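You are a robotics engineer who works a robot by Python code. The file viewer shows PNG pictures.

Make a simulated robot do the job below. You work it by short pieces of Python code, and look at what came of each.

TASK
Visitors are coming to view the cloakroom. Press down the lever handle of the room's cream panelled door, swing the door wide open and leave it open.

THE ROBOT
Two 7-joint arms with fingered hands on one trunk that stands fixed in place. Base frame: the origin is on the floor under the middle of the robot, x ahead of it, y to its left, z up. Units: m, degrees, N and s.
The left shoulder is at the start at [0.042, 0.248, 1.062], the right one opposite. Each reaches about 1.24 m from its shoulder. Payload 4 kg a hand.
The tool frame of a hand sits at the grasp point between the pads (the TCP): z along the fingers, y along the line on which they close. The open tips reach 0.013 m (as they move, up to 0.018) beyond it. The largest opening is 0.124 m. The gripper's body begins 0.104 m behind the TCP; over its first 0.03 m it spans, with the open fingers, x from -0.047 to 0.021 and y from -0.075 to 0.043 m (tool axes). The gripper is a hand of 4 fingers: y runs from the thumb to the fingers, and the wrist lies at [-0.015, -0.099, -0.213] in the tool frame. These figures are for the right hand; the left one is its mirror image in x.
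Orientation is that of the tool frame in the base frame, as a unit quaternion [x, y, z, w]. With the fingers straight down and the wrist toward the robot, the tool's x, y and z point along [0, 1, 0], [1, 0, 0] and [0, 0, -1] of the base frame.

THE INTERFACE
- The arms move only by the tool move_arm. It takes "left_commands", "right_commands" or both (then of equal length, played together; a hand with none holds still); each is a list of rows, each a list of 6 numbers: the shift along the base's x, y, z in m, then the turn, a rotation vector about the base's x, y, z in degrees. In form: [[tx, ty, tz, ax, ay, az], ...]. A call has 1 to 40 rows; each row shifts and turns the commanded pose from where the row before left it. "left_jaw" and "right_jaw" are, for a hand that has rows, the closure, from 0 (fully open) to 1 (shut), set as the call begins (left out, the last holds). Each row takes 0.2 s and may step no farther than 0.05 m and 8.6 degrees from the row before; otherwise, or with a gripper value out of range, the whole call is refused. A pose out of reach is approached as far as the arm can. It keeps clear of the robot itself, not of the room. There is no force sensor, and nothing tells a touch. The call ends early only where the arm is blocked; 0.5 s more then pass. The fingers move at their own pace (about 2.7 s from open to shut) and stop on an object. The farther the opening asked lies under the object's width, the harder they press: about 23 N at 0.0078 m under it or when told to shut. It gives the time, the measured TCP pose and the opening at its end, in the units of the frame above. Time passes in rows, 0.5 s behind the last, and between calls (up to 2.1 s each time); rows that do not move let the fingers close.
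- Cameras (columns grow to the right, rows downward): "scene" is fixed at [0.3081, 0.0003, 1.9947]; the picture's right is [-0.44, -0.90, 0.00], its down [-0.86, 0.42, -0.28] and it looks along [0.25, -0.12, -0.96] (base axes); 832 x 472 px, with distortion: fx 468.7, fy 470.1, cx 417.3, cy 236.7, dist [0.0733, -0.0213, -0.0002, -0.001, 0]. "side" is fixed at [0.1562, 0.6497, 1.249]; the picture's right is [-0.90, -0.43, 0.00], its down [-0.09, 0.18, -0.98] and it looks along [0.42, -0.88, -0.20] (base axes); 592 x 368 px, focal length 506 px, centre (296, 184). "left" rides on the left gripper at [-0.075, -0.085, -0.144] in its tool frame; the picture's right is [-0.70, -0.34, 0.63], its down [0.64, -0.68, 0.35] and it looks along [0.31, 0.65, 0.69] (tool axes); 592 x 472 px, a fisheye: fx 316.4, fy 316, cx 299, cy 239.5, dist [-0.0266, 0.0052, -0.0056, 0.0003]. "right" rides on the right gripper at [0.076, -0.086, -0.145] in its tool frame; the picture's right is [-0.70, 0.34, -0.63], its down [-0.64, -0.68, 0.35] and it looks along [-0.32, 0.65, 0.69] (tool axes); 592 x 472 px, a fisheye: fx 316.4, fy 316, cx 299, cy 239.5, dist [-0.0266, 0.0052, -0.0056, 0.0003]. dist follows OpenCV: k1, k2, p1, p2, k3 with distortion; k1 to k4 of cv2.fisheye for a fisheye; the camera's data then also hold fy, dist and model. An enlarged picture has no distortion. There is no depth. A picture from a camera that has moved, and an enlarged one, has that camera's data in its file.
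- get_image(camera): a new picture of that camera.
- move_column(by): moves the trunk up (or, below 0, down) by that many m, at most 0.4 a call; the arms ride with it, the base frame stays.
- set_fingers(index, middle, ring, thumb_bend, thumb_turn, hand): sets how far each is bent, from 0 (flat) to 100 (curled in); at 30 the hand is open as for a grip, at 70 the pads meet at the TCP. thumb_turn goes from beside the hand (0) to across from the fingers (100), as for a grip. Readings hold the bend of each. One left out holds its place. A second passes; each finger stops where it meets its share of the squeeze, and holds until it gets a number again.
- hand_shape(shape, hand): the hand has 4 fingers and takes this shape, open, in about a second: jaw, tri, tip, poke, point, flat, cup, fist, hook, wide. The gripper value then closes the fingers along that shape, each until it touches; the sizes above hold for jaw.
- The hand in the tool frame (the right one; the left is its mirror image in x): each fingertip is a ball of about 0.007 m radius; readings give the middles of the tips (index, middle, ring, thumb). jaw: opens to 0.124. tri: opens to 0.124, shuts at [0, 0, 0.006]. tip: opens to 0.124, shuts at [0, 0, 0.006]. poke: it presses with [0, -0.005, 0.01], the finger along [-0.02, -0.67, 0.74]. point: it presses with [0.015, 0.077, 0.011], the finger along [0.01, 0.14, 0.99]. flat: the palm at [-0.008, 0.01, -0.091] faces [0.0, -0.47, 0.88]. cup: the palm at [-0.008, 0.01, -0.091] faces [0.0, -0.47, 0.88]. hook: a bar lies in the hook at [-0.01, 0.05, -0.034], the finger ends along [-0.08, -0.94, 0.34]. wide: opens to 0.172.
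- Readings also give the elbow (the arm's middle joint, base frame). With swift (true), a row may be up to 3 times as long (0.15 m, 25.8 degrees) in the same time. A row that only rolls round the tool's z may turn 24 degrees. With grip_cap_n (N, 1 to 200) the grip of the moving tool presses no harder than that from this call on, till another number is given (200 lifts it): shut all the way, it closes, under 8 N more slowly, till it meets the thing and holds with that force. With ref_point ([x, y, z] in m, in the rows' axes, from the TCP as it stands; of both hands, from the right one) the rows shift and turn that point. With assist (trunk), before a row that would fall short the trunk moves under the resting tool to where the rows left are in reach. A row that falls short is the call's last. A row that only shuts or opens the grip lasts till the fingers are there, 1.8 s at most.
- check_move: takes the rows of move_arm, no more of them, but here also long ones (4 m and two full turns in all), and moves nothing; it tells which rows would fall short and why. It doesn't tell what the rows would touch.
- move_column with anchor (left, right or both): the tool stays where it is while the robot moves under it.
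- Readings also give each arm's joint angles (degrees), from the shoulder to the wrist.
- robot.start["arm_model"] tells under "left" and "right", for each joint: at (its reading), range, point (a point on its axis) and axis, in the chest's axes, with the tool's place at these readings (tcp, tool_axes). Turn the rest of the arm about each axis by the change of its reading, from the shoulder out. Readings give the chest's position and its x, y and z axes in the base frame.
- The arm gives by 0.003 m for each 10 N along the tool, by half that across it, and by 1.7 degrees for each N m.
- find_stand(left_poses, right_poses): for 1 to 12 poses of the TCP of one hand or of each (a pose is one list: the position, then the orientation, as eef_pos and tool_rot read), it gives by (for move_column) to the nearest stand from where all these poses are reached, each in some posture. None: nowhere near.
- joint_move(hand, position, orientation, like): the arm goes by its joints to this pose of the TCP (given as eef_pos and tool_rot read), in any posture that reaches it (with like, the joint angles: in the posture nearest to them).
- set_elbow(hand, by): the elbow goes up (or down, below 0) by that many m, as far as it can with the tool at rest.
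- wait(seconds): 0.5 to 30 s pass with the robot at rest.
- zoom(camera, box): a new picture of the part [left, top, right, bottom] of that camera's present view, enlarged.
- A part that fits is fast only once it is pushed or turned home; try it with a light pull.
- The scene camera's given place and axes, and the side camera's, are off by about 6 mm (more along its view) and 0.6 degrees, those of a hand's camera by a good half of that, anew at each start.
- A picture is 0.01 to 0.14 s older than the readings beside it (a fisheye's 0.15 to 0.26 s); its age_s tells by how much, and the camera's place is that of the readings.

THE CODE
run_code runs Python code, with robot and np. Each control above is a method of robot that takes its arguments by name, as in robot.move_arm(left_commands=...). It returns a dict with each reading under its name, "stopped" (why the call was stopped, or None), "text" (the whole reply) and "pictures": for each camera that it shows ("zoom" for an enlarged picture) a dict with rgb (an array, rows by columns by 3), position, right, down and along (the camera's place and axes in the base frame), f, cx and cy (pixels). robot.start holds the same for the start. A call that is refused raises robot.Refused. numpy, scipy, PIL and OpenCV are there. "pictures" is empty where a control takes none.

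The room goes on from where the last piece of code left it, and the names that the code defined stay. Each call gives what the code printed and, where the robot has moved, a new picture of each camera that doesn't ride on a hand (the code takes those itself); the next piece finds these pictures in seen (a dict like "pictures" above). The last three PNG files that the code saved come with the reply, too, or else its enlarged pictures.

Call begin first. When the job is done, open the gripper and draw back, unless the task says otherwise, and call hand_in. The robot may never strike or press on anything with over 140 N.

Request:
begin()

```text
The code runs in /workdir/runs/start0.
time: 0.0
left_eef_pos: [0.7038, 0.0028, 1.0917]
left_tool_rot: [0.707, 0.707, 0.0, -0.002]
left_grip_width: 0.1235
left_shape: jaw
left_bend: [30.0, 30.0, 30.0, 30.0, 98.0]
left_fingertips: [[-0.0079, 0.0694, 0.0047], [0.0095, 0.0688, 0.0051], [0.0254, 0.0692, -0.0001], [0.0002, -0.0694, 0.0012]]
left_joint angles: [92.3, 20.9, -52.2, 107.5, 53.2, -115.5, 64.1]
left_elbow: [0.536, 0.4059, 1.0269]
right_eef_pos: [0.5241, -0.4467, 1.0909]
right_tool_rot: [0.707, 0.708, 0.0, -0.002]
right_grip_width: 0.124
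right_shape: jaw
right_bend: [30.0, 30.0, 30.0, 30.0, 98.0]
right_fingertips: [[0.0078, 0.069, 0.0056], [-0.0089, 0.0692, 0.0051], [-0.026, 0.0695, -0.0003], [0.0002, -0.0689, 0.0015]]
right_joint angles: [21.7, 107.4, 11.6, 128.9, 94.1, -69.6, 43.5]
right_elbow: [0.0383, -0.743, 1.2272]
trunk travel left (down, up): [-0.225, 0.253]
chest position: [0.0077, -0.0046, 1.0656]
chest axes: [[0.9876, 0.0005, -0.1573], [0.0, 1.0, 0.0029], [0.1573, -0.0029, 0.9875]]
at 0 s; pictures: scene, side
```

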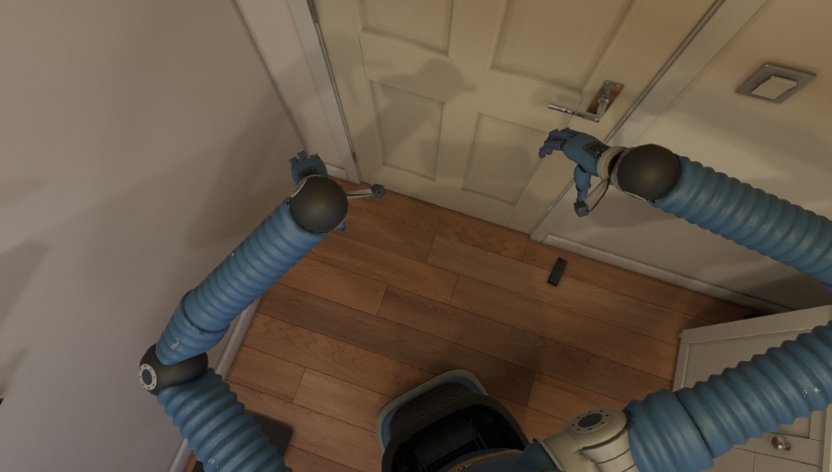

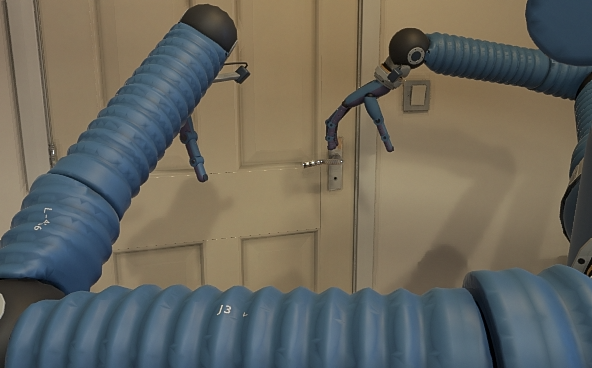

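```python
import json
print({k:(v if k not in('pictures','text') else None) for k,v in robot.start.items()})
for k,p in robot.start['pictures'].items():
    print(k,{a:b for a,b in p.items() if a!='rgb'})
z1=robot.zoom(camera='scene',box=[520,50,660,160])
z2=robot.zoom(camera='side',box=[280,120,380,210])
print({a:b for a,b in z1['pictures']['zoom'].items() if a!='rgb'})
print(z1['text'])
```

```text
{'stopped': None, 'text': None, 'time': 0.0, 'left_eef_pos': [0.7038, 0.0028, 1.0917], 'left_tool_rot': [0.707, 0.707, 0.0, -0.002], 'left_grip_width': 0.1235, 'left_shape': 'jaw', 'left_bend': [30.0, 30.0, 30.0, 30.0, 98.0], 'left_fingertips': [[-0.0079, 0.0694, 0.0047], [0.0095, 0.0688, 0.0051], [0.0254, 0.0692, -0.0001], [0.0002, -0.0694, 0.0012]], 'left_joint angles': [92.3, 20.9, -52.2, 107.5, 53.2, -115.5, 64.1], 'left_elbow': [0.536, 0.4059, 1.0269], 'right_eef_pos': [0.5241, -0.4467, 1.0909], 'right_tool_rot': [0.707, 0.708, 0.0, -0.002], 'right_grip_width': 0.124, 'right_shape': 'jaw', 'right_bend': [30.0, 30.0, 30.0, 30.0, 98.0], 'right_fingertips': [[0.0078, 0.069, 0.0056], [-0.0089, 0.0692, 0.0051], [-0.026, 0.0695, -0.0003], [0.0002, -0.0689, 0.0015]], 'right_joint angles': [21.7, 107.4, 11.6, 128.9, 94.1, -69.6, 43.5], 'right_elbow': [0.0383, -0.743, 1.2272], 'trunk travel left (down, up)': [-0.225, 0.253], 'chest position': [0.0077, -0.0046, 1.0656], 'chest axes': [[0.9876, 0.0005, -0.1573], [0.0, 1.0, 0.0029], [0.1573, -0.0029, 0.9875]], 'pictures': None, 'arm_model': {'left': {'at': [92.26, 20.86, -52.18, 107.5, 53.16, -115.47, 64.1], 'range': [[-66.0, 170.0], [-23.0, 147.0], [-147.0, 147.0], [2.0, 144.0], [-164.0, 164.0], [-115.0, 115.0], [-172.0, 172.0]], 'point': [[0.0352, 0.1659, 0.001], [0.0352, 0.2512, 0.0007], [0.1809, 0.3067, 0.007], [0.53, 0.4093,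 0.0444], [0.5594, 0.2893, 0.1427], [0.5468, 0.0251, 0.334], [0.5865, 0.0249, 0.2959]], 'axis': [[-0.0005, -1.0, 0.0029], [-0.0438, 0.0029, 0.999], [-0.9337, -0.3558, -0.0398], [0.2525, -0.5753, -0.778], [0.0386, 0.8094, -0.586], [-0.6225, -0.4393, -0.6477], [-0.7223, 0.0038, 0.6915]], 'slides': [False, False, False, False, False, False, False], 'tcp': [0.6788, 0.0091, 0.1395], 'tool_axes': [[0.0008, 1.0, -0.0047], [0.987, -0.0001, 0.1607], [0.1607, -0.0048, -0.987]]}, 'right': {'at': [21.68, 107.39, 11.59, 128.86, 94.12, -69.65, 43.5], 'range': [[-66.0, 170.0], [-23.0, 147.0], [-147.0, 147.0], [2.0, 144.0], [-164.0, 164.0], [-115.0, 115.0], [-172.0, 172.0]], 'point': [[0.035, -0.1596, 0.0019], [0.035, -0.2449, 0.0022], [0.0175, -0.3937, 0.0458], [0.0073, -0.7385, 0.1676], [0.1343, -0.665, 0.2261], [0.37, -0.4542, 0.3069], [0.4097, -0.4544, 0.2689]], 'axis': [[-0.0005, -1.0, 0.0029], [-0.9276, -0.0007, -0.3735], [-0.112, -0.9535, 0.28], [-0.5353, 0.2953, 0.7914], [0.7222, 0.6459, 0.2476], [0.4753, -0.7234, 0.5007], [0.7223, -0.0041, -0.6916]], 'slides': [False, False, False, False, False, False, False], 'tcp': [0.502, -0.4403, 0.1123], 'tool_axes': [[0.0011, 1.0, -0.0048], [0.987, -0.0003, 0.1607], [0.1607, -0.0049, -0.987]]}}}
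scene {'position': array([3.0810e-01, 3.0000e-04, 1.9947e+00]), 'right': array([-0.4415, -0.8972,  0.    ]), 'down': array([-0.8606,  0.4235, -0.2827]), 'along': array([ 0.2537, -0.1248, -0.9592]), 'f': 468.7, 'cx': 417.3, 'cy': 236.7, 'fy': 470.1, 'dist': array([ 0.0733, -0.0213, -0.0002, -0.001 ,  0.    ]), 'model': 'radial', 'age_s': 0.061}
right {'position': array([ 0.4394, -0.3699,  1.2364]), 'right': array([ 0.3371, -0.6965,  0.6335]), 'down': array([-0.6819, -0.6445, -0.3458]), 'along': array([ 0.6492, -0.3154, -0.6922]), 'f': 316.4, 'cx': 299.0, 'cy': 239.5, 'fy': 316.0, 'dist': array([-0.0266,  0.0052, -0.0056,  0.0003]), 'model': 'fisheye', 'age_s': 0.168}
left {'position': array([ 0.6191, -0.0724,  1.2348]), 'right': array([-0.3391, -0.6951, -0.6339]), 'down': array([-0.6812,  0.6462, -0.3442]), 'along': array([ 0.6488,  0.3151, -0.6926]), 'f': 316.4, 'cx': 299.0, 'cy': 239.5, 'fy': 316.0, 'dist': array([-0.0266,  0.0052, -0.0056,  0.0003]), 'model': 'fisheye', 'age_s': 0.163}
side {'position': array([0.1562, 0.6497, 1.249 ]), 'right': array([-0.9008, -0.4341,  0.    ]), 'down': array([-0.0885,  0.1837, -0.979 ]), 'along': array([ 0.425 , -0.8819, -0.2039]), 'f': 505.5, 'cx': 296.0, 'cy': 184.0, 'age_s': 0.123}
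{'position': array([3.0810e-01, 3.0000e-04, 1.9947e+00]), 'right': array([-0.4415, -0.8972,  0.    ]), 'down': array([-0.8606,  0.4235, -0.2827]), 'along': array([ 0.2537, -0.1248, -0.9592]), 'f': 2044.9, 'cx': -325.5, 'cy': 801.1, 'age_s': 0.061}
4.36 times; it has an f, cx and cy of its own
at 0 s; pictures: 002_zoom.png, 003_zoom.png
```

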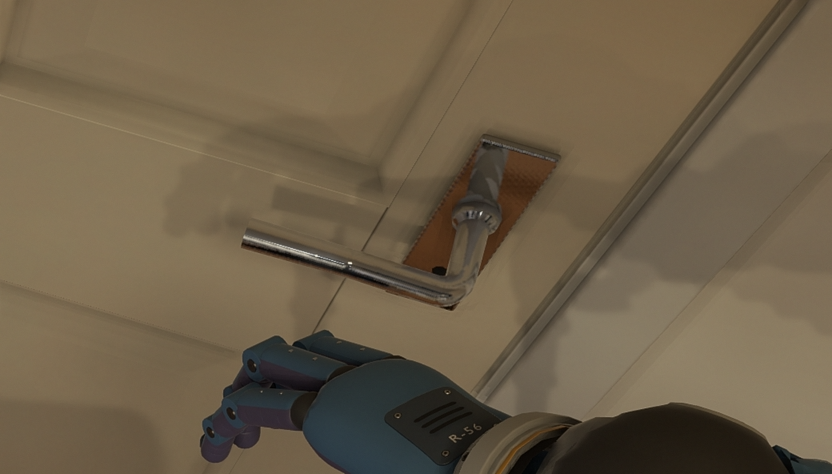

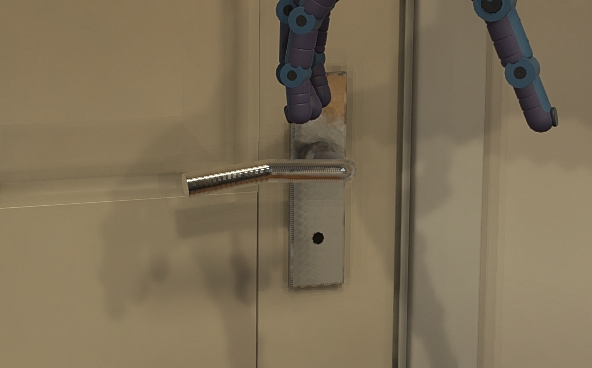

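```python
import cv2
from PIL import Image
from scipy.spatial.transform import Rotation as Rot
np.set_printoptions(precision=4,suppress=True)
def ray(p,u,v):
    fx=p['f'];fy=p.get('fy',fx)
    K=np.array([[fx,0,p['cx']],[0,fy,p['cy']],[0,0,1.]])
    pt=np.array([[[u,v]]],float)
    m=p.get('model')
    if m=='fisheye': x,y=cv2.fisheye.undistortPoints(pt,K,np.array(p['dist'],float))[0,0]
    elif m=='radial': x,y=cv2.undistortPoints(pt,K,np.array(p['dist'],float))[0,0]
    else: x,y=(u-p['cx'])/fx,(v-p['cy'])/fy
    d=np.array(p['right'])*x+np.array(p['down'])*y+np.array(p['along'])
    return np.array(p['position'],float),d/np.linalg.norm(d)
def proj(p,P):
    P=np.atleast_2d(P)-np.array(p['position'])
    c=np.stack([P@p['right'],P@p['down'],P@p['along']],1)
    fx=p['f'];fy=p.get('fy',fx)
    K=np.array([[fx,0,p['cx']],[0,fy,p['cy']],[0,0,1.]])
    m=p.get('model')
    if m=='fisheye': return cv2.fisheye.projectPoints(c[None],np.zeros(3),np.zeros(3),K,np.array(p['dist'],float))[0][0]
    if m=='radial': return cv2.projectPoints(c,np.zeros(3),np.zeros(3),K,np.array(p['dist'],float))[0][:,0]
    return np.stack([c[:,0]/c[:,2]*fx+p['cx'],c[:,1]/c[:,2]*fy+p['cy']],1)
def tri(*rays):
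    A=np.zeros((3,3));b=np.zeros(3)
    for o,d in rays:
        M=np.eye(3)-np.outer(d,d);A+=M;b+=M@o
    P=np.linalg.solve(A,b)
    return P,[round(float(np.linalg.norm(np.cross(P-o,d))),4) for o,d in rays]
def onz(r,z=0):
    o,d=r;return o+d*(z-o[2])/d[2]
def save(p,name,s=1):
    im=Image.fromarray(p['rgb'] if isinstance(p,dict) else p)
    if s!=1: im=im.resize((int(im.width*s),int(im.height*s)),Image.LANCZOS)
    im.save(name)
Z1=z1['pictures']['zoom'];Z2=z2['pictures']['zoom']
print('tip',tri(ray(Z1,245,238),ray(Z2,187,185)))
print('elbow',tri(ray(Z1,455,293),ray(Z2,343,171)))
print('plate top right',tri(ray(Z1,559,157),ray(Z2,345,72)))
print('keyhole',tri(ray(Z1,439,271),ray(Z2,318,238)))
S0=robot.start['pictures']
sc=S0['scene']
for n,uv in dict(hingebot=(360,183),latchbot=(529,234),remote=(557,271),wallL1=(255,300),wallL2=(180,460),wallR=(770,310),cab=(684,331)).items():
    print(n,onz(ray(sc,*uv)))
save(S0['left'],'a.png',1.5);save(S0['right'],'b.png',1.5);save(sc,'c.png',2)
```

```text
tip (array([ 0.7102, -0.5405,  1.0263]), [0.0017, 0.0017])
elbow (array([ 0.6327, -0.6219,  1.0287]), [0.0004, 0.0004])
plate top right (array([ 0.6537, -0.6734,  1.0883]), [0.0021, 0.0021])
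keyhole (array([ 0.6649, -0.6564,  0.9749]), [0.0021, 0.0021])
hingebot [ 1.1809 -0.1367  0.    ]
latchbot [ 0.6284 -0.7086  0.    ]
remote [ 0.4311 -0.7326  0.    ]
wallL1 [0.8889 0.4787 0.    ]
wallL2 [0.4427 0.9364 0.    ]
wallR [-0.0868 -1.4234  0.    ]
cab [-0.009  -1.0643  0.    ]
at 0 s; pictures: a.png, b.png, c.png
```

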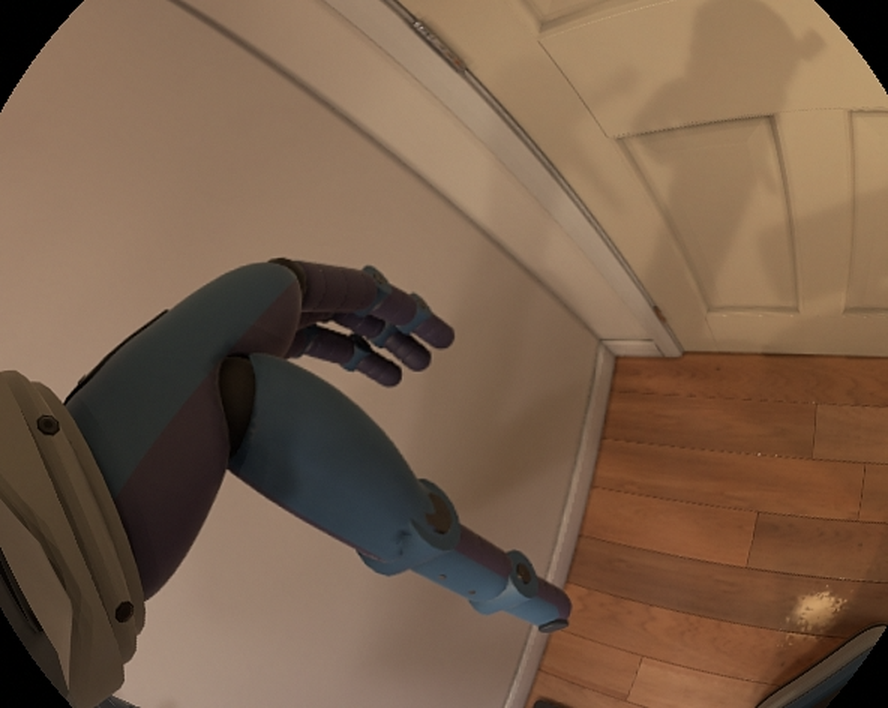

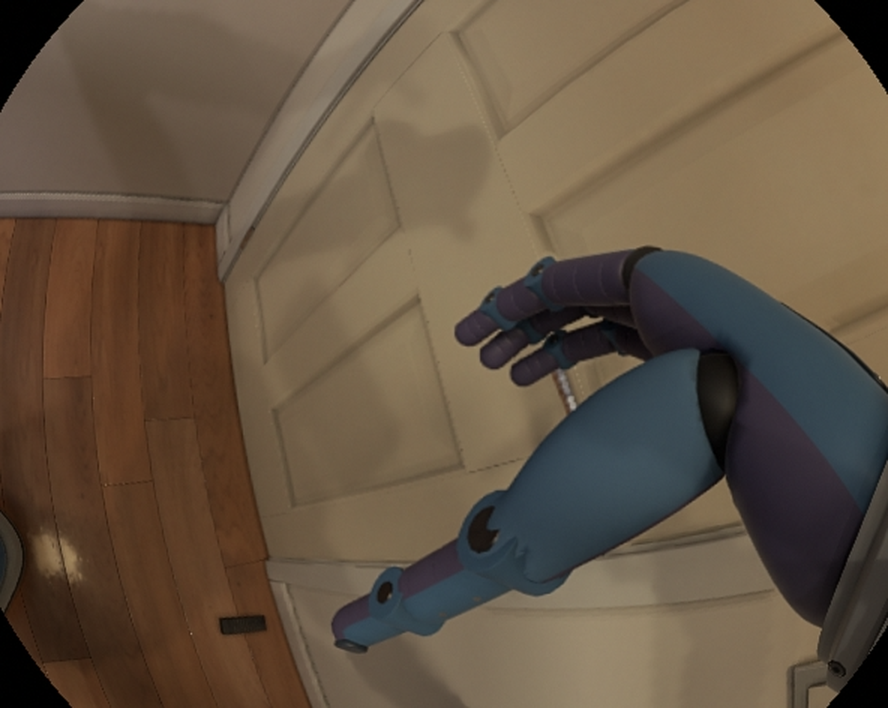

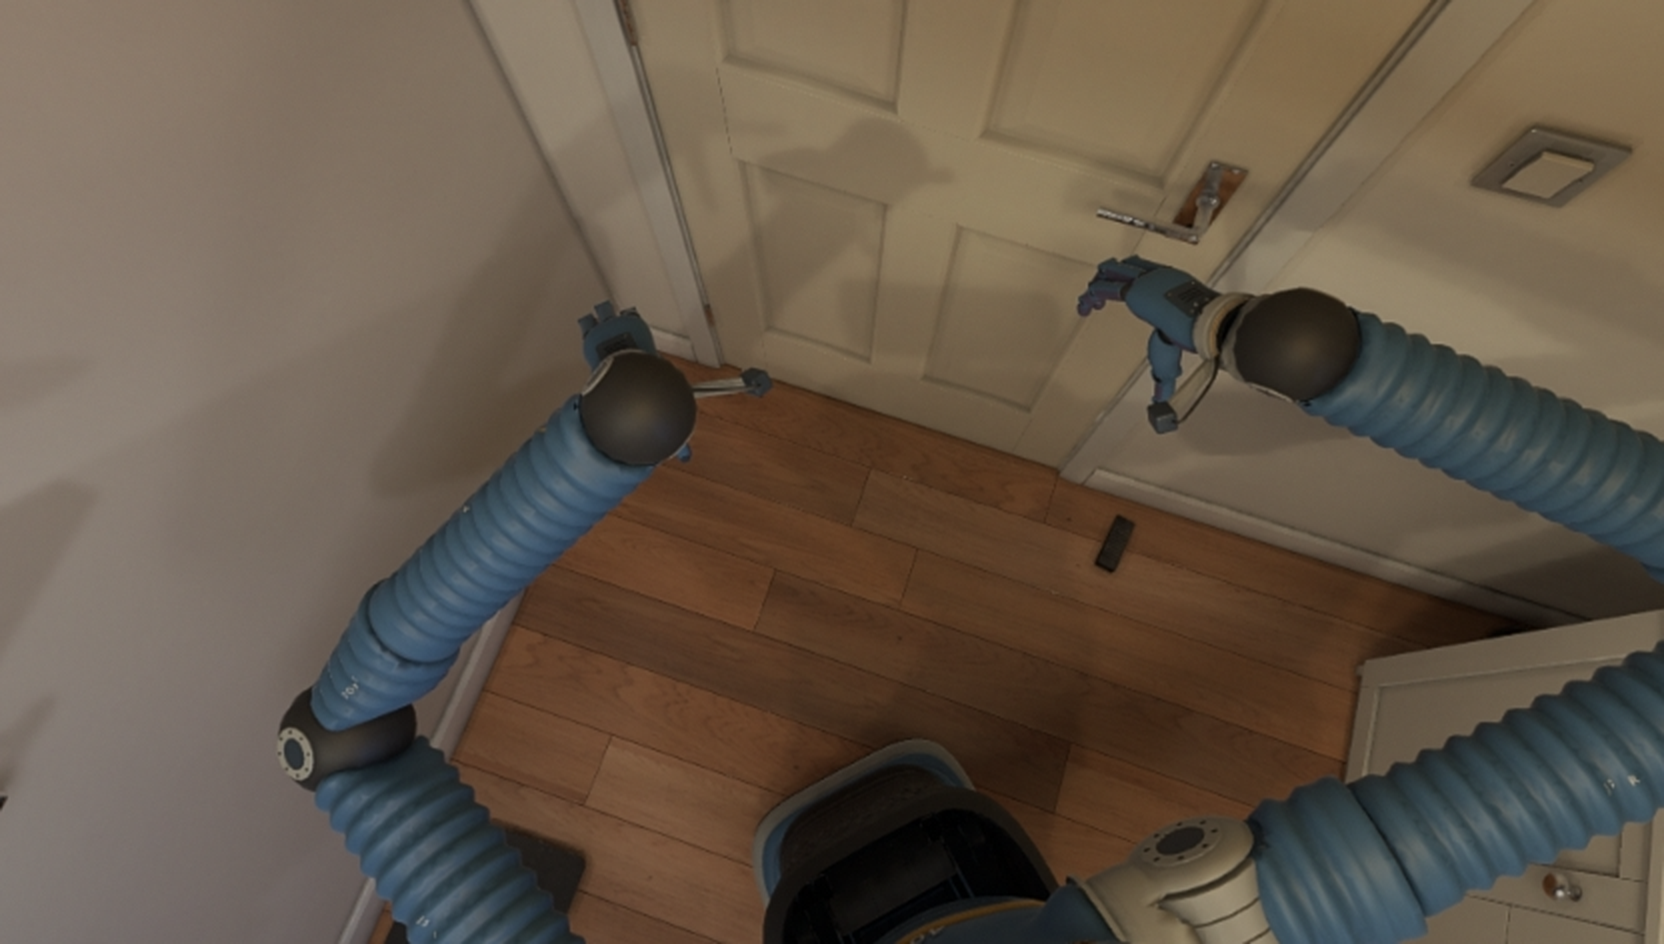

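```python
za=robot.zoom(camera='scene',box=[510,220,610,310])['pictures']['zoom']
zb=robot.zoom(camera='scene',box=[280,0,420,200])['pictures']['zoom']
zc=robot.zoom(camera='side',box=[0,90,130,220])['pictures']['zoom']
for n,uv in dict(base1=(460,370),base2=(380,420),base3=(420,385),dark=(292,430)).items():
    print(n,[onz(ray(sc,*uv),z) for z in (0,0.15,0.3)])
```

```text
base1 [array([ 0.2526, -0.1663,  0.    ]), array([ 0.2568, -0.1537,  0.15  ]), array([ 0.2609, -0.1412,  0.3   ])]
base2 [array([0.2267, 0.204 , 0.    ]), array([0.2328, 0.1886, 0.15  ]), array([0.2389, 0.1733, 0.3   ])]
base3 [array([0.2728, 0.0054, 0.    ]), array([0.2755, 0.005 , 0.15  ]), array([0.2781, 0.0046, 0.3   ])]
dark [array([0.348 , 0.5249, 0.    ]), array([0.345 , 0.4855, 0.15  ]), array([0.342, 0.446, 0.3  ])]
at 0 s; pictures: 004_zoom.png, 005_zoom.png, 006_zoom.png
```

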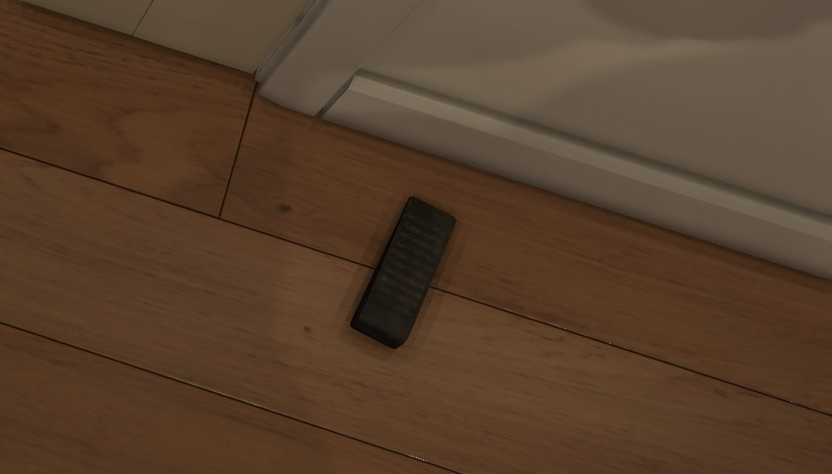

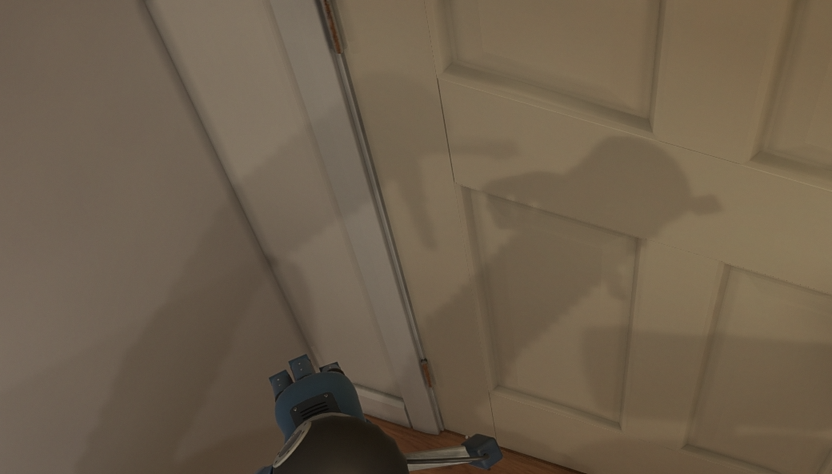

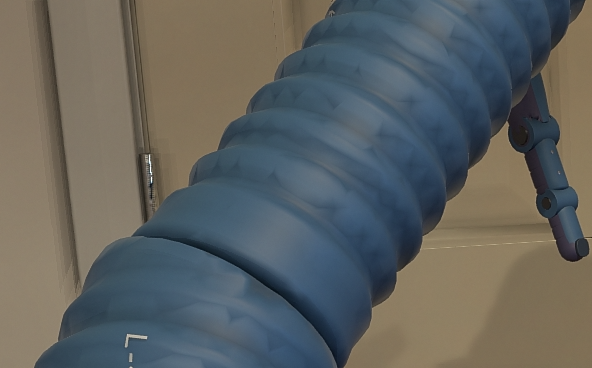

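```python
L0=S0['left'];R0=S0['right']
print('mid hinge bottom',tri(ray(zb,339,53),ray(zc,152,218),ray(L0,465/1.5,68/1.5)))
print('mid hinge top',tri(ray(zc,147,155),ray(L0,418/1.5,22/1.5)))
print('low hinge',tri(ray(zb,427,373),ray(L0,660/1.5,314/1.5),ray(R0,247/1.5,237/1.5)))
print('corner',tri(ray(L0,615/1.5,356/1.5),ray(R0,216/1.5,224/1.5)))
print('door bottom latch',onz(ray(za,254,74),0.01),onz(ray(za,20,2),0.01), onz(ray(zb,445,431),0.01),onz(ray(zb,580,470),0.01))
print('wedge',[onz(ray(za,*uv),0.0) for uv in [(412,197),(457,217),(351,326),(396,349)]])
print('left wall',[onz(ray(L0,u/1.5,v/1.5)) for u,v in [(615,356),(590,500),(555,630),(530,700)]])
zd=robot.zoom(camera='left',box=[250,0,350,80])['pictures']['zoom']
ze=robot.zoom(camera='left',box=[380,170,480,250])['pictures']['zoom']
```

```text
mid hinge bottom (array([ 1.1514, -0.1474,  1.0327]), [0.0031, 0.0188, 0.0213])
mid hinge top (array([ 1.1721, -0.1573,  1.0935]), [0.0056, 0.0056])
low hinge (array([ 1.1789, -0.1549,  0.2648]), [0.0126, 0.0051, 0.0088])
corner (array([ 1.3188, -0.0032,  0.0257]), [0.0065, 0.0065])
door bottom latch [ 0.6271 -0.7035  0.01  ] [ 0.769  -0.5585  0.01  ] [ 1.1736 -0.1469  0.01  ] [ 0.9905 -0.3408  0.01  ]
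wedge [array([ 0.4789, -0.7709,  0.    ]), array([ 0.4479, -0.7954,  0.    ]), array([ 0.4079, -0.6704,  0.    ]), array([ 0.3754, -0.6935, -0.    ])]
left wall [array([ 1.3271,  0.0014, -0.    ]), array([1.0182, 0.295 , 0.    ]), array([0.7418, 0.5673, 0.    ]), array([0.5741, 0.7389, 0.    ])]
at 0 s; pictures: 007_zoom.png, 008_zoom.png
```

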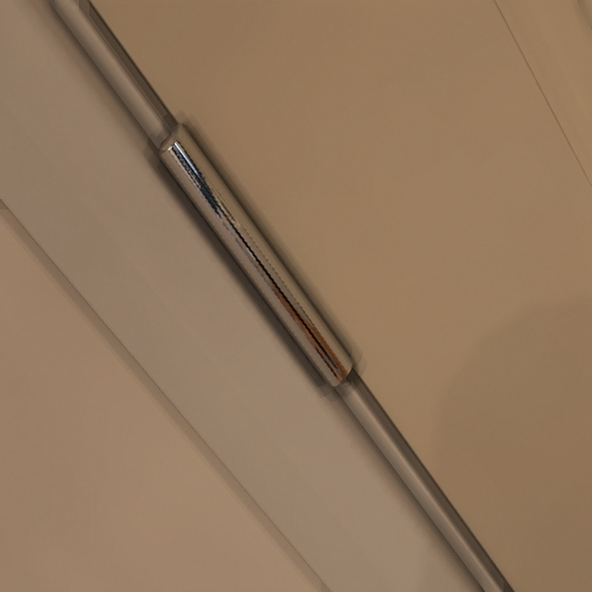

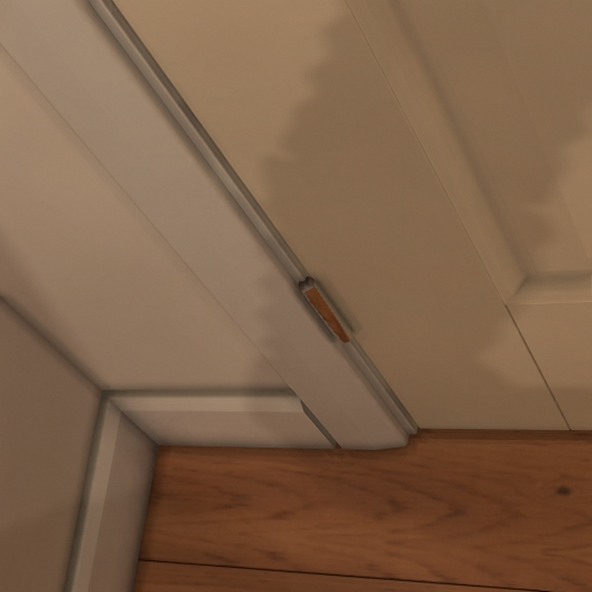

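```python
def flat(r):
    o,d=r;o=o.copy();d=d.copy();o[2]=0;d[2]=0;return o,d/np.linalg.norm(d)
rs=[ray(zd,170,138),ray(zd,342,378),ray(ze,306,285),ray(zb,339,53),ray(zb,424,362),ray(zc,147,155),ray(zc,152,218),ray(R0,247/1.5,237/1.5)]
for r in rs:
    o,d=flat(r);print(o,np.degrees(np.arctan2(d[1],d[0])))
print(tri(*[flat(r) for r in rs]))
print(tri(ray(zd,170,138),ray(zc,147,155)))
print(tri(ray(zd,342,378),ray(zb,339,53)))
print(tri(ray(ze,306,285),ray(zb,424,362)))
```

```text
[ 0.6191 -0.0724  0.    ] -8.673494911591419
[ 0.6191 -0.0724  0.    ] -8.612716688108971
[ 0.6191 -0.0724  0.    ] -8.701434786224365
[0.3081 0.0003 0.    ] -9.763957089530118
[0.3081 0.0003 0.    ] -9.51235813025031
[0.1562 0.6497 0.    ] -38.384041050706735
[0.1562 0.6497 0.    ] -38.34343575756394
[ 0.4394 -0.3699  0.    ] 15.696884304749231
(array([ 1.1784, -0.1557,  0.    ]), [0.002, 0.0014, 0.0022, 0.0062, 0.0101, 0.0033, 0.0024, 0.0063])
(array([ 1.1708, -0.1557,  1.095 ]), [0.0043, 0.0043])
(array([ 1.1861, -0.1545,  0.9961]), [0.0037, 0.0037])
(array([ 1.1475, -0.1468,  0.3512]), [0.0064, 0.0064])
at 0 s; pictures: none, as the robot has not moved
```

```python
H=np.array([1.175,-0.152,0.]);A0=225.6
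def UN(th=0):
    a=np.radians(A0-th);u=np.array([np.cos(a),np.sin(a),0]);n=np.array([np.sin(a),-np.cos(a),0]);return u,n
def D(P,th=0):
    u,n=UN(th);r=np.array(P)-H;return np.array([r@u,r@n,r[2]])
def W(uu,nn,z,th=0):
    u,n=UN(th);return H+uu*u+nn*n+np.array([0,0,z])
print(UN())
for uv in [(684,331),(680,360),(674,390),(672,460)]:
    P=onz(ray(sc,*uv));print(uv,P,D(P))
AM=robot.start['arm_model']
def fk(hand,q,st):
    m=AM[hand];T=np.eye(4);pts=[];axs=[]
    for i in range(7):
        p=np.array(m['point'][i]);a=np.array(m['axis'][i]);a=a/np.linalg.norm(a)
        pts.append(T[:3,:3]@p+T[:3,3]);axs.append(T[:3,:3]@a)
        R=Rot.from_rotvec(a*np.radians(q[i]-m['at'][i])).as_matrix()
        Ti=np.eye(4);Ti[:3,:3]=R;Ti[:3,3]=p-R@p;T=T@Ti
    tcp=T[:3,:3]@np.array(m['tcp'])+T[:3,3];Rt=T[:3,:3]@np.array(m['tool_axes']).T
    C=np.array(st['chest axes']).T;c=np.array(st['chest position'])
    return np.array([C@p+c for p in pts]),C@tcp+c,C@Rt
st=robot.start
for h in('left','right'):
    print(fk(h,st[h+'_joint angles'],st))
r=robot.check_move(right_commands=[[-0.2,-0.15,-0.05,0,0,0]]);print(r['text'])
zf=robot.zoom(camera='scene',box=[620,280,832,472])['pictures']['zoom']
zg=robot.zoom(camera='scene',box=[150,370,330,472])['pictures']['zoom']
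```

```text
(array([-0.6997, -0.7145,  0.    ]), array([-0.7145,  0.6997,  0.    ]))
(684, 331) [-0.009  -1.0643  0.    ] [1.4802 0.2076 0.    ]
(680, 360) [-0.0963 -0.9821  0.    ] [1.4826 0.3275 0.    ]
(674, 390) [-0.1799 -0.8934  0.    ] [1.4777 0.4493 0.    ]
(672, 460) [-0.3813 -0.738   0.    ] [1.5076 0.7019 0.    ]
(array([[0.0426, 0.1613, 1.0615],
       [0.0426, 0.2466, 1.0615],
       [0.1874, 0.3023, 1.0451],
       [0.538 , 0.4052, 1.0276],
       [0.5826, 0.2849, 1.1197],
       [0.6003, 0.0201, 1.3097],
       [0.6335, 0.0201, 1.2658]]), array([0.7   , 0.0049, 1.0968]), array([[-0.0005,  1.    ,  0.0032],
       [ 1.    ,  0.0005, -0.0011],
       [-0.0011,  0.0032, -1.    ]]))
(array([[ 0.0426, -0.1642,  1.0615],
       [ 0.0426, -0.2495,  1.0616],
       [ 0.0322, -0.3984,  1.107 ],
       [ 0.0412, -0.7436,  1.2279],
       [ 0.1758, -0.6701,  1.2659],
       [ 0.4211, -0.4592,  1.3092],
       [ 0.4544, -0.4593,  1.2655]]), array([ 0.5211, -0.4446,  1.0964]), array([[-0.0006,  1.    ,  0.0046],
       [ 1.    ,  0.0007, -0.0022],
       [-0.0023,  0.0046, -0.9999]]))
every row is in reach
right fingertips at the last pose, as now bent (base frame): [[0.393, -0.588, 1.038], [0.393, -0.605, 1.038], [0.394, -0.622, 1.043], [0.255, -0.596, 1.042]]
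at 0 s; pictures: scene, side, 010_zoom.png, 011_zoom.png
```

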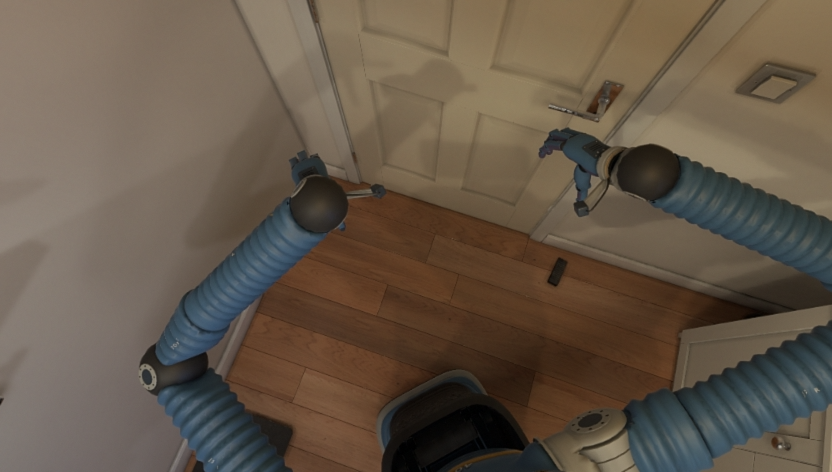

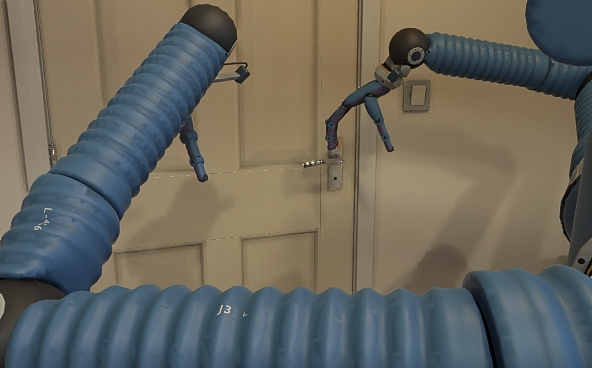

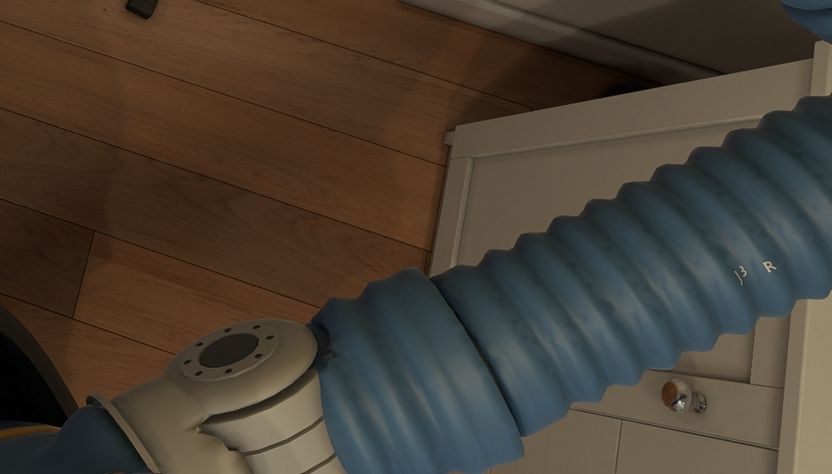

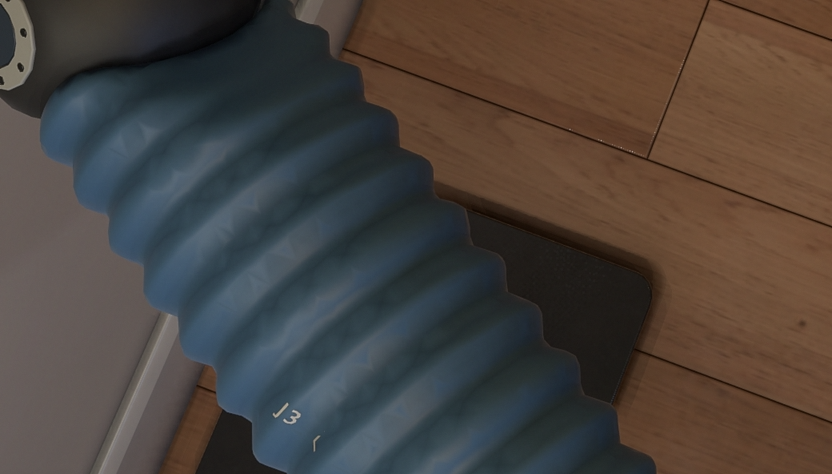

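```python
ST=dict(robot.start)
def upd(r):
    global ST
    ST=r;return r
def pose(h):
    return np.array(ST[h+'_eef_pos'],float),Rot.from_quat(ST[h+'_tool_rot'])
def rows_to(p0,R0_,p1,R1,step=0.03,ang=5):
    dp=np.array(p1)-p0;rv=(R1*R0_.inv()).as_rotvec(degrees=True)
    n=max(1,int(np.ceil(max(np.linalg.norm(dp)/step,np.linalg.norm(rv)/ang))))
    return [list(map(float,np.r_[dp/n,rv/n]))]*n
def show(h):
    p,R=pose(h)
    print(h,'t',ST['time'],'stopped',ST['stopped'],'pos',p,'door',D(p),'\n  q',ST[h+'_joint angles'],'elbow',ST[h+'_elbow'],D(ST[h+'_elbow']),'bend',ST[h+'_bend'],'chest',ST['chest position'])
def go(h,p1,R1=None,step=0.03,ang=5,**k):
    p0,R0_=pose(h)
    if R1 is None:R1=R0_
    rows=rows_to(p0,R0_,p1,R1,step,ang)
    while rows:
        r=upd(robot.move_arm(**{h+'_commands':rows[:40]},**k));rows=rows[40:]
        if r['stopped']:print(r['text']);break
    show(h);return r
r=go('right',[0.42,-0.52,1.06])
print(r['text'])
if D(ST['right_elbow'])[0]<1.33: r=go('right',[0.32,-0.60,1.03])
pr=robot.get_image(camera='right')['pictures']['right'];save(pr,'a.png',1.5)
```

```text
right t 2.7 stopped None pos [ 0.4196 -0.5188  1.0624] door [0.7906 0.2831 1.0624] 
  q [64.5, 116.6, -33.0, 135.1, 100.3, -64.0, 30.8] elbow [-0.1188, -0.7198, 1.2062] [1.3109 0.5271 1.2062] bend [30.0, 30.0, 30.0, 30.0, 98.0] chest [0.0077, -0.0025, 1.0649]
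time: 2.7
left_eef_pos: [0.704, 0.0033, 1.0914]
left_tool_rot: [0.707, 0.707, 0.0, -0.002]
left_grip_width: 0.1235
left_shape: jaw
left_bend: [30.0, 30.0, 30.0, 30.0, 98.0]
left_fingertips: [[-0.0079, 0.0694, 0.0047], [0.0095, 0.0688, 0.0051], [0.0254, 0.0692, -0.0001], [0.0002, -0.0694, 0.0012]]
left_joint angles: [92.3, 20.9, -52.2, 107.4, 53.2, -115.5, 64.0]
left_elbow: [0.536, 0.4059, 1.0269]
right_eef_pos: [0.4196, -0.5188, 1.0624]
right_tool_rot: [0.707, 0.708, 0.0, -0.002]
right_grip_width: 0.124
right_shape: jaw
right_bend: [30.0, 30.0, 30.0, 30.0, 98.0]
right_fingertips: [[0.0078, 0.069, 0.0056], [-0.0089, 0.0692, 0.0051], [-0.026, 0.0695, -0.0003], [0.0002, -0.0689, 0.0015]]
right_joint angles: [64.5, 116.6, -33.0, 135.1, 100.3, -64.0, 30.8]
right_elbow: [-0.1188, -0.7198, 1.2062]
right joints allow a turn about the tool's z of: [160.0, -130.0]
trunk travel left (down, up): [-0.225, 0.253]
chest position: [0.0077, -0.0025, 1.0649]
chest axes: [[0.9876, 0.0004, -0.1571], [0.0001, 1.0, 0.003], [0.1571, -0.003, 0.9876]]
right t 4.2 stopped None pos [ 0.3199 -0.5998  1.0304] door [0.9182 0.2976 1.0304] 
  q [78.3, 132.6, -53.4, 135.8, 108.5, -57.6, 10.2] elbow [-0.2576, -0.6516, 1.1947] [1.3593 0.674  1.1947] bend [30.0, 30.0, 30.0, 30.0, 98.0] chest [0.0073, -0.0024, 1.0648]
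at 4 s; pictures: scene, side, a.png
```

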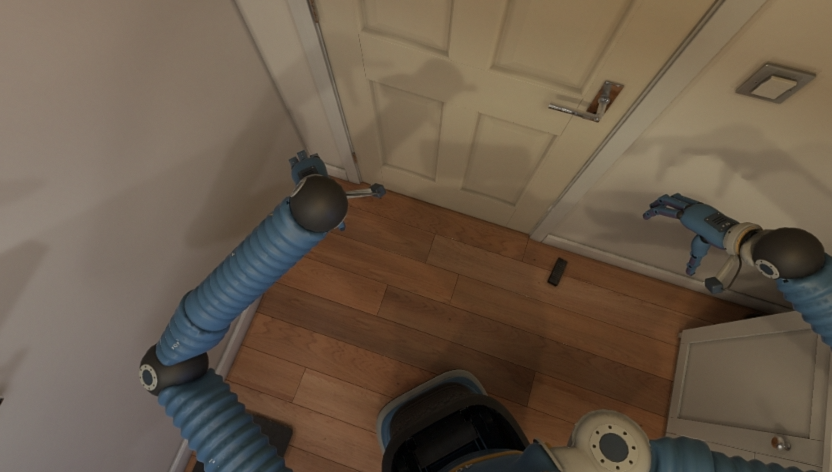

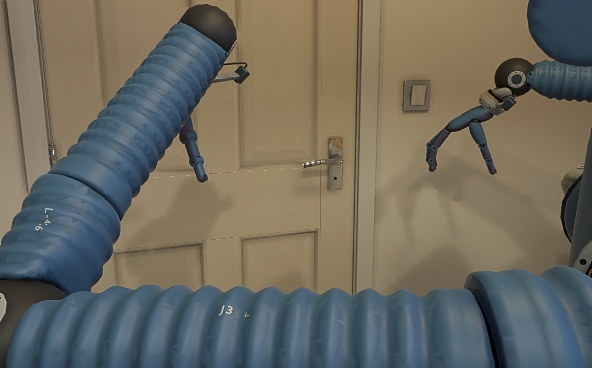

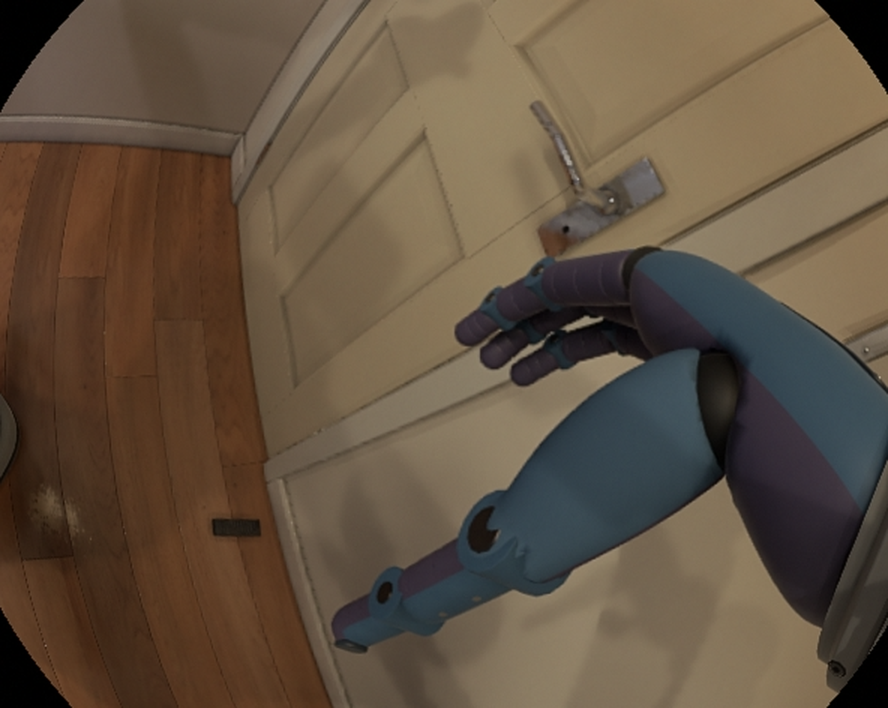

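```python
def Rdoor(pitch,th=0,roll=0,yaw=0):
    u,n=UN(th);zz=np.array([0,0,1.]);a=np.radians(pitch)
    z=-n*np.cos(a)-zz*np.sin(a);y=-n*np.sin(a)+zz*np.cos(a);x=np.cross(y,z)
    R=Rot.from_matrix(np.stack([x,y,z],1))
    R=Rot.from_rotvec(zz*np.radians(yaw))*R
    return Rot.from_rotvec(n*np.radians(roll))*R
p0,R0_=pose('left')
p1=W(0.62,0.25,1.06);R1=Rdoor(25)
print(p1)
rows=rows_to(p0,R0_,p1,R1)
print(len(rows),robot.check_move(left_commands=rows)['text'])
Z3=robot.zoom(camera='right',box=[340,50,460,180])['pictures']['zoom']
Z4=robot.zoom(camera='side',box=[280,125,370,200])['pictures']['zoom']
Z5=robot.zoom(camera='scene',box=[530,60,650,140])['pictures']['zoom']
```

```text
[ 0.5626 -0.4201  1.06  ]
16 every row is in reach
left fingertips at the last pose, as now bent (base frame): [[0.579, -0.448, 1.123], [0.59, -0.436, 1.123], [0.599, -0.421, 1.127], [0.54, -0.399, 1.0]]
at 4 s; pictures: scene, side, 018_zoom.png, 019_zoom.png, 020_zoom.png
```

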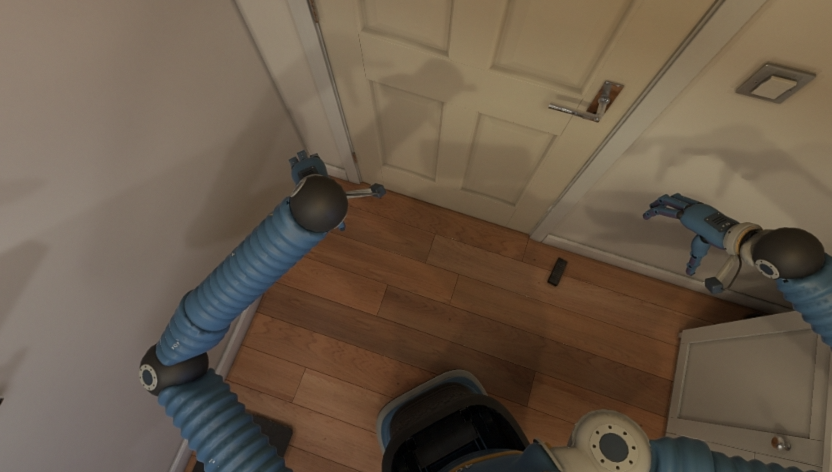

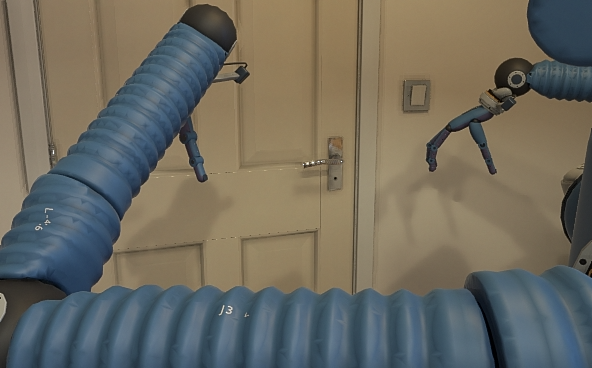

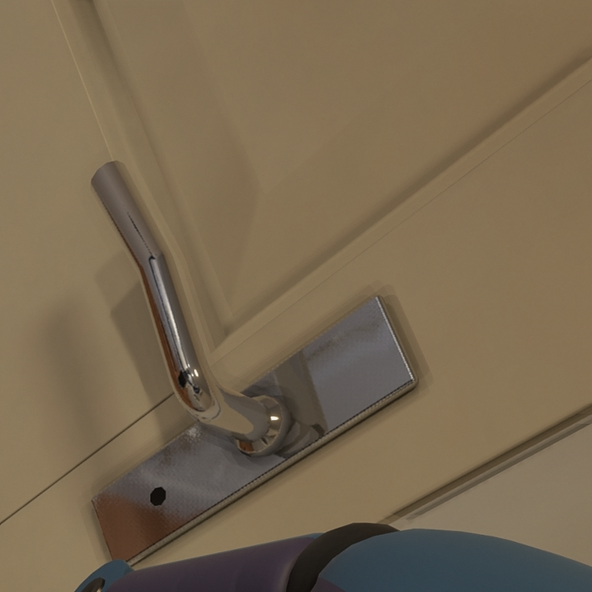

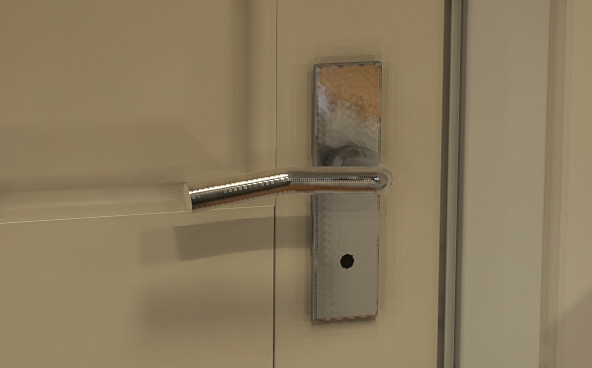

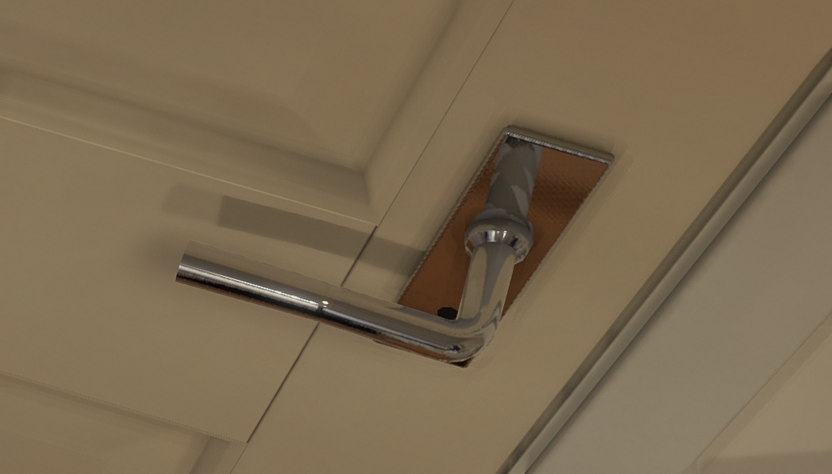

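```python
feat={'tip':[(Z3,104,172),(Z4,188,198),(Z5,183,263)],
'kink':[(Z3,152,262),(Z4,289,180),(Z5,328,305)],
'elbow':[(Z3,200,402),(Z4,379,179),(Z5,474,342)],
'key':[(Z3,158,496),(Z4,347,261),(Z5,447,314)],
'ptl':[(Z3,377,297),(Z4,314,66),(Z5,506,133)],
'ptr':[(Z3,413,381),(Z4,380,64),(Z5,611,162)],
'doorpt':[(Z3,212,366),(Z5,376,227)]}
for k,v in feat.items():
    P,e=tri(*[ray(*a) for a in v]);print(k,P,D(P),e)
go('left',p1,R1)
r=upd(robot.hand_shape(shape='hook',hand='left'));print(r['text'])
pl=robot.get_image(camera='left')['pictures']['left'];save(pl,'a.png',1.5)
pr=robot.get_image(camera='right')['pictures']['right'];save(pr,'b.png',1.5)
```

```text
tip [ 0.7141 -0.5475  1.0251] [0.605  0.0526 1.0251] [0.0043, 0.0015, 0.0044]
kink [ 0.6698 -0.5831  1.033 ] [0.6614 0.0593 1.033 ] [0.0038, 0.0015, 0.0036]
elbow [ 0.6338 -0.6299  1.028 ] [0.7201 0.0524 1.028 ] [0.0045, 0.0005, 0.0046]
key [ 0.6666 -0.6629  0.974 ] [0.7207 0.0058 0.974 ] [0.0056, 0.0016, 0.0058]
ptl [ 0.6826 -0.6507  1.0866] [0.7008 0.0029 1.0866] [0.005, 0.0004, 0.0052]
ptr [ 0.6538 -0.6782  1.0866] [0.7406 0.0042 1.0866] [0.0043, 0.001, 0.0047]
doorpt [ 0.6996 -0.635   1.0153] [0.6777 0.0017 1.0153] [0.0082, 0.0082]
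left t 8.6 stopped None pos [ 0.5605 -0.4183  1.0637] door [0.6202 0.2527 1.0637] 
  q [91.2, 0.0, -83.8, 114.3, -14.3, -67.6, 85.4] elbow [0.5565, 0.2115, 0.9981] [0.173  0.6962 0.9981] bend [30.0, 30.0, 30.0, 30.0, 98.0] chest [0.0047, -0.0033, 1.0666]
time: 10.2
left_eef_pos: [0.5621, -0.4193, 1.0636]
left_tool_rot: [0.779, 0.324, 0.209, 0.495]
left_grip_width: 0.0401
left_shape: hook
left_bend: [55.0, 47.0, 53.0, 100.0, 13.0]
left_fingertips: [[-0.0067, 0.04, -0.0152], [0.0113, 0.0458, -0.0063], [0.0277, 0.0399, -0.0147], [-0.0572, 0.0696, -0.0483]]
left_joint angles: [91.2, 0.0, -83.8, 114.2, -14.3, -67.6, 85.4]
left_elbow: [0.5606, 0.2109, 0.999]
right_eef_pos: [0.3198, -0.5996, 1.0308]
right_tool_rot: [0.707, 0.708, 0.0, -0.002]
right_grip_width: 0.124
right_shape: jaw
right_bend: [30.0, 30.0, 30.0, 30.0, 98.0]
right_fingertips: [[0.0078, 0.069, 0.0056], [-0.0089, 0.0692, 0.0051], [-0.026, 0.0695, -0.0003], [0.0002, -0.0689, 0.0015]]
right_joint angles: [78.1, 132.5, -53.1, 136.0, 108.3, -57.6, 10.6]
right_elbow: [-0.2595, -0.6506, 1.1989]
trunk travel left (down, up): [-0.225, 0.253]
chest position: [0.0048, -0.0034, 1.0666]
chest axes: [[0.9879, 0.0007, -0.1552], [0.0, 1.0, 0.0047], [0.1552, -0.0047, 0.9879]]
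at 10 s; pictures: scene, side, a.png, b.png
```

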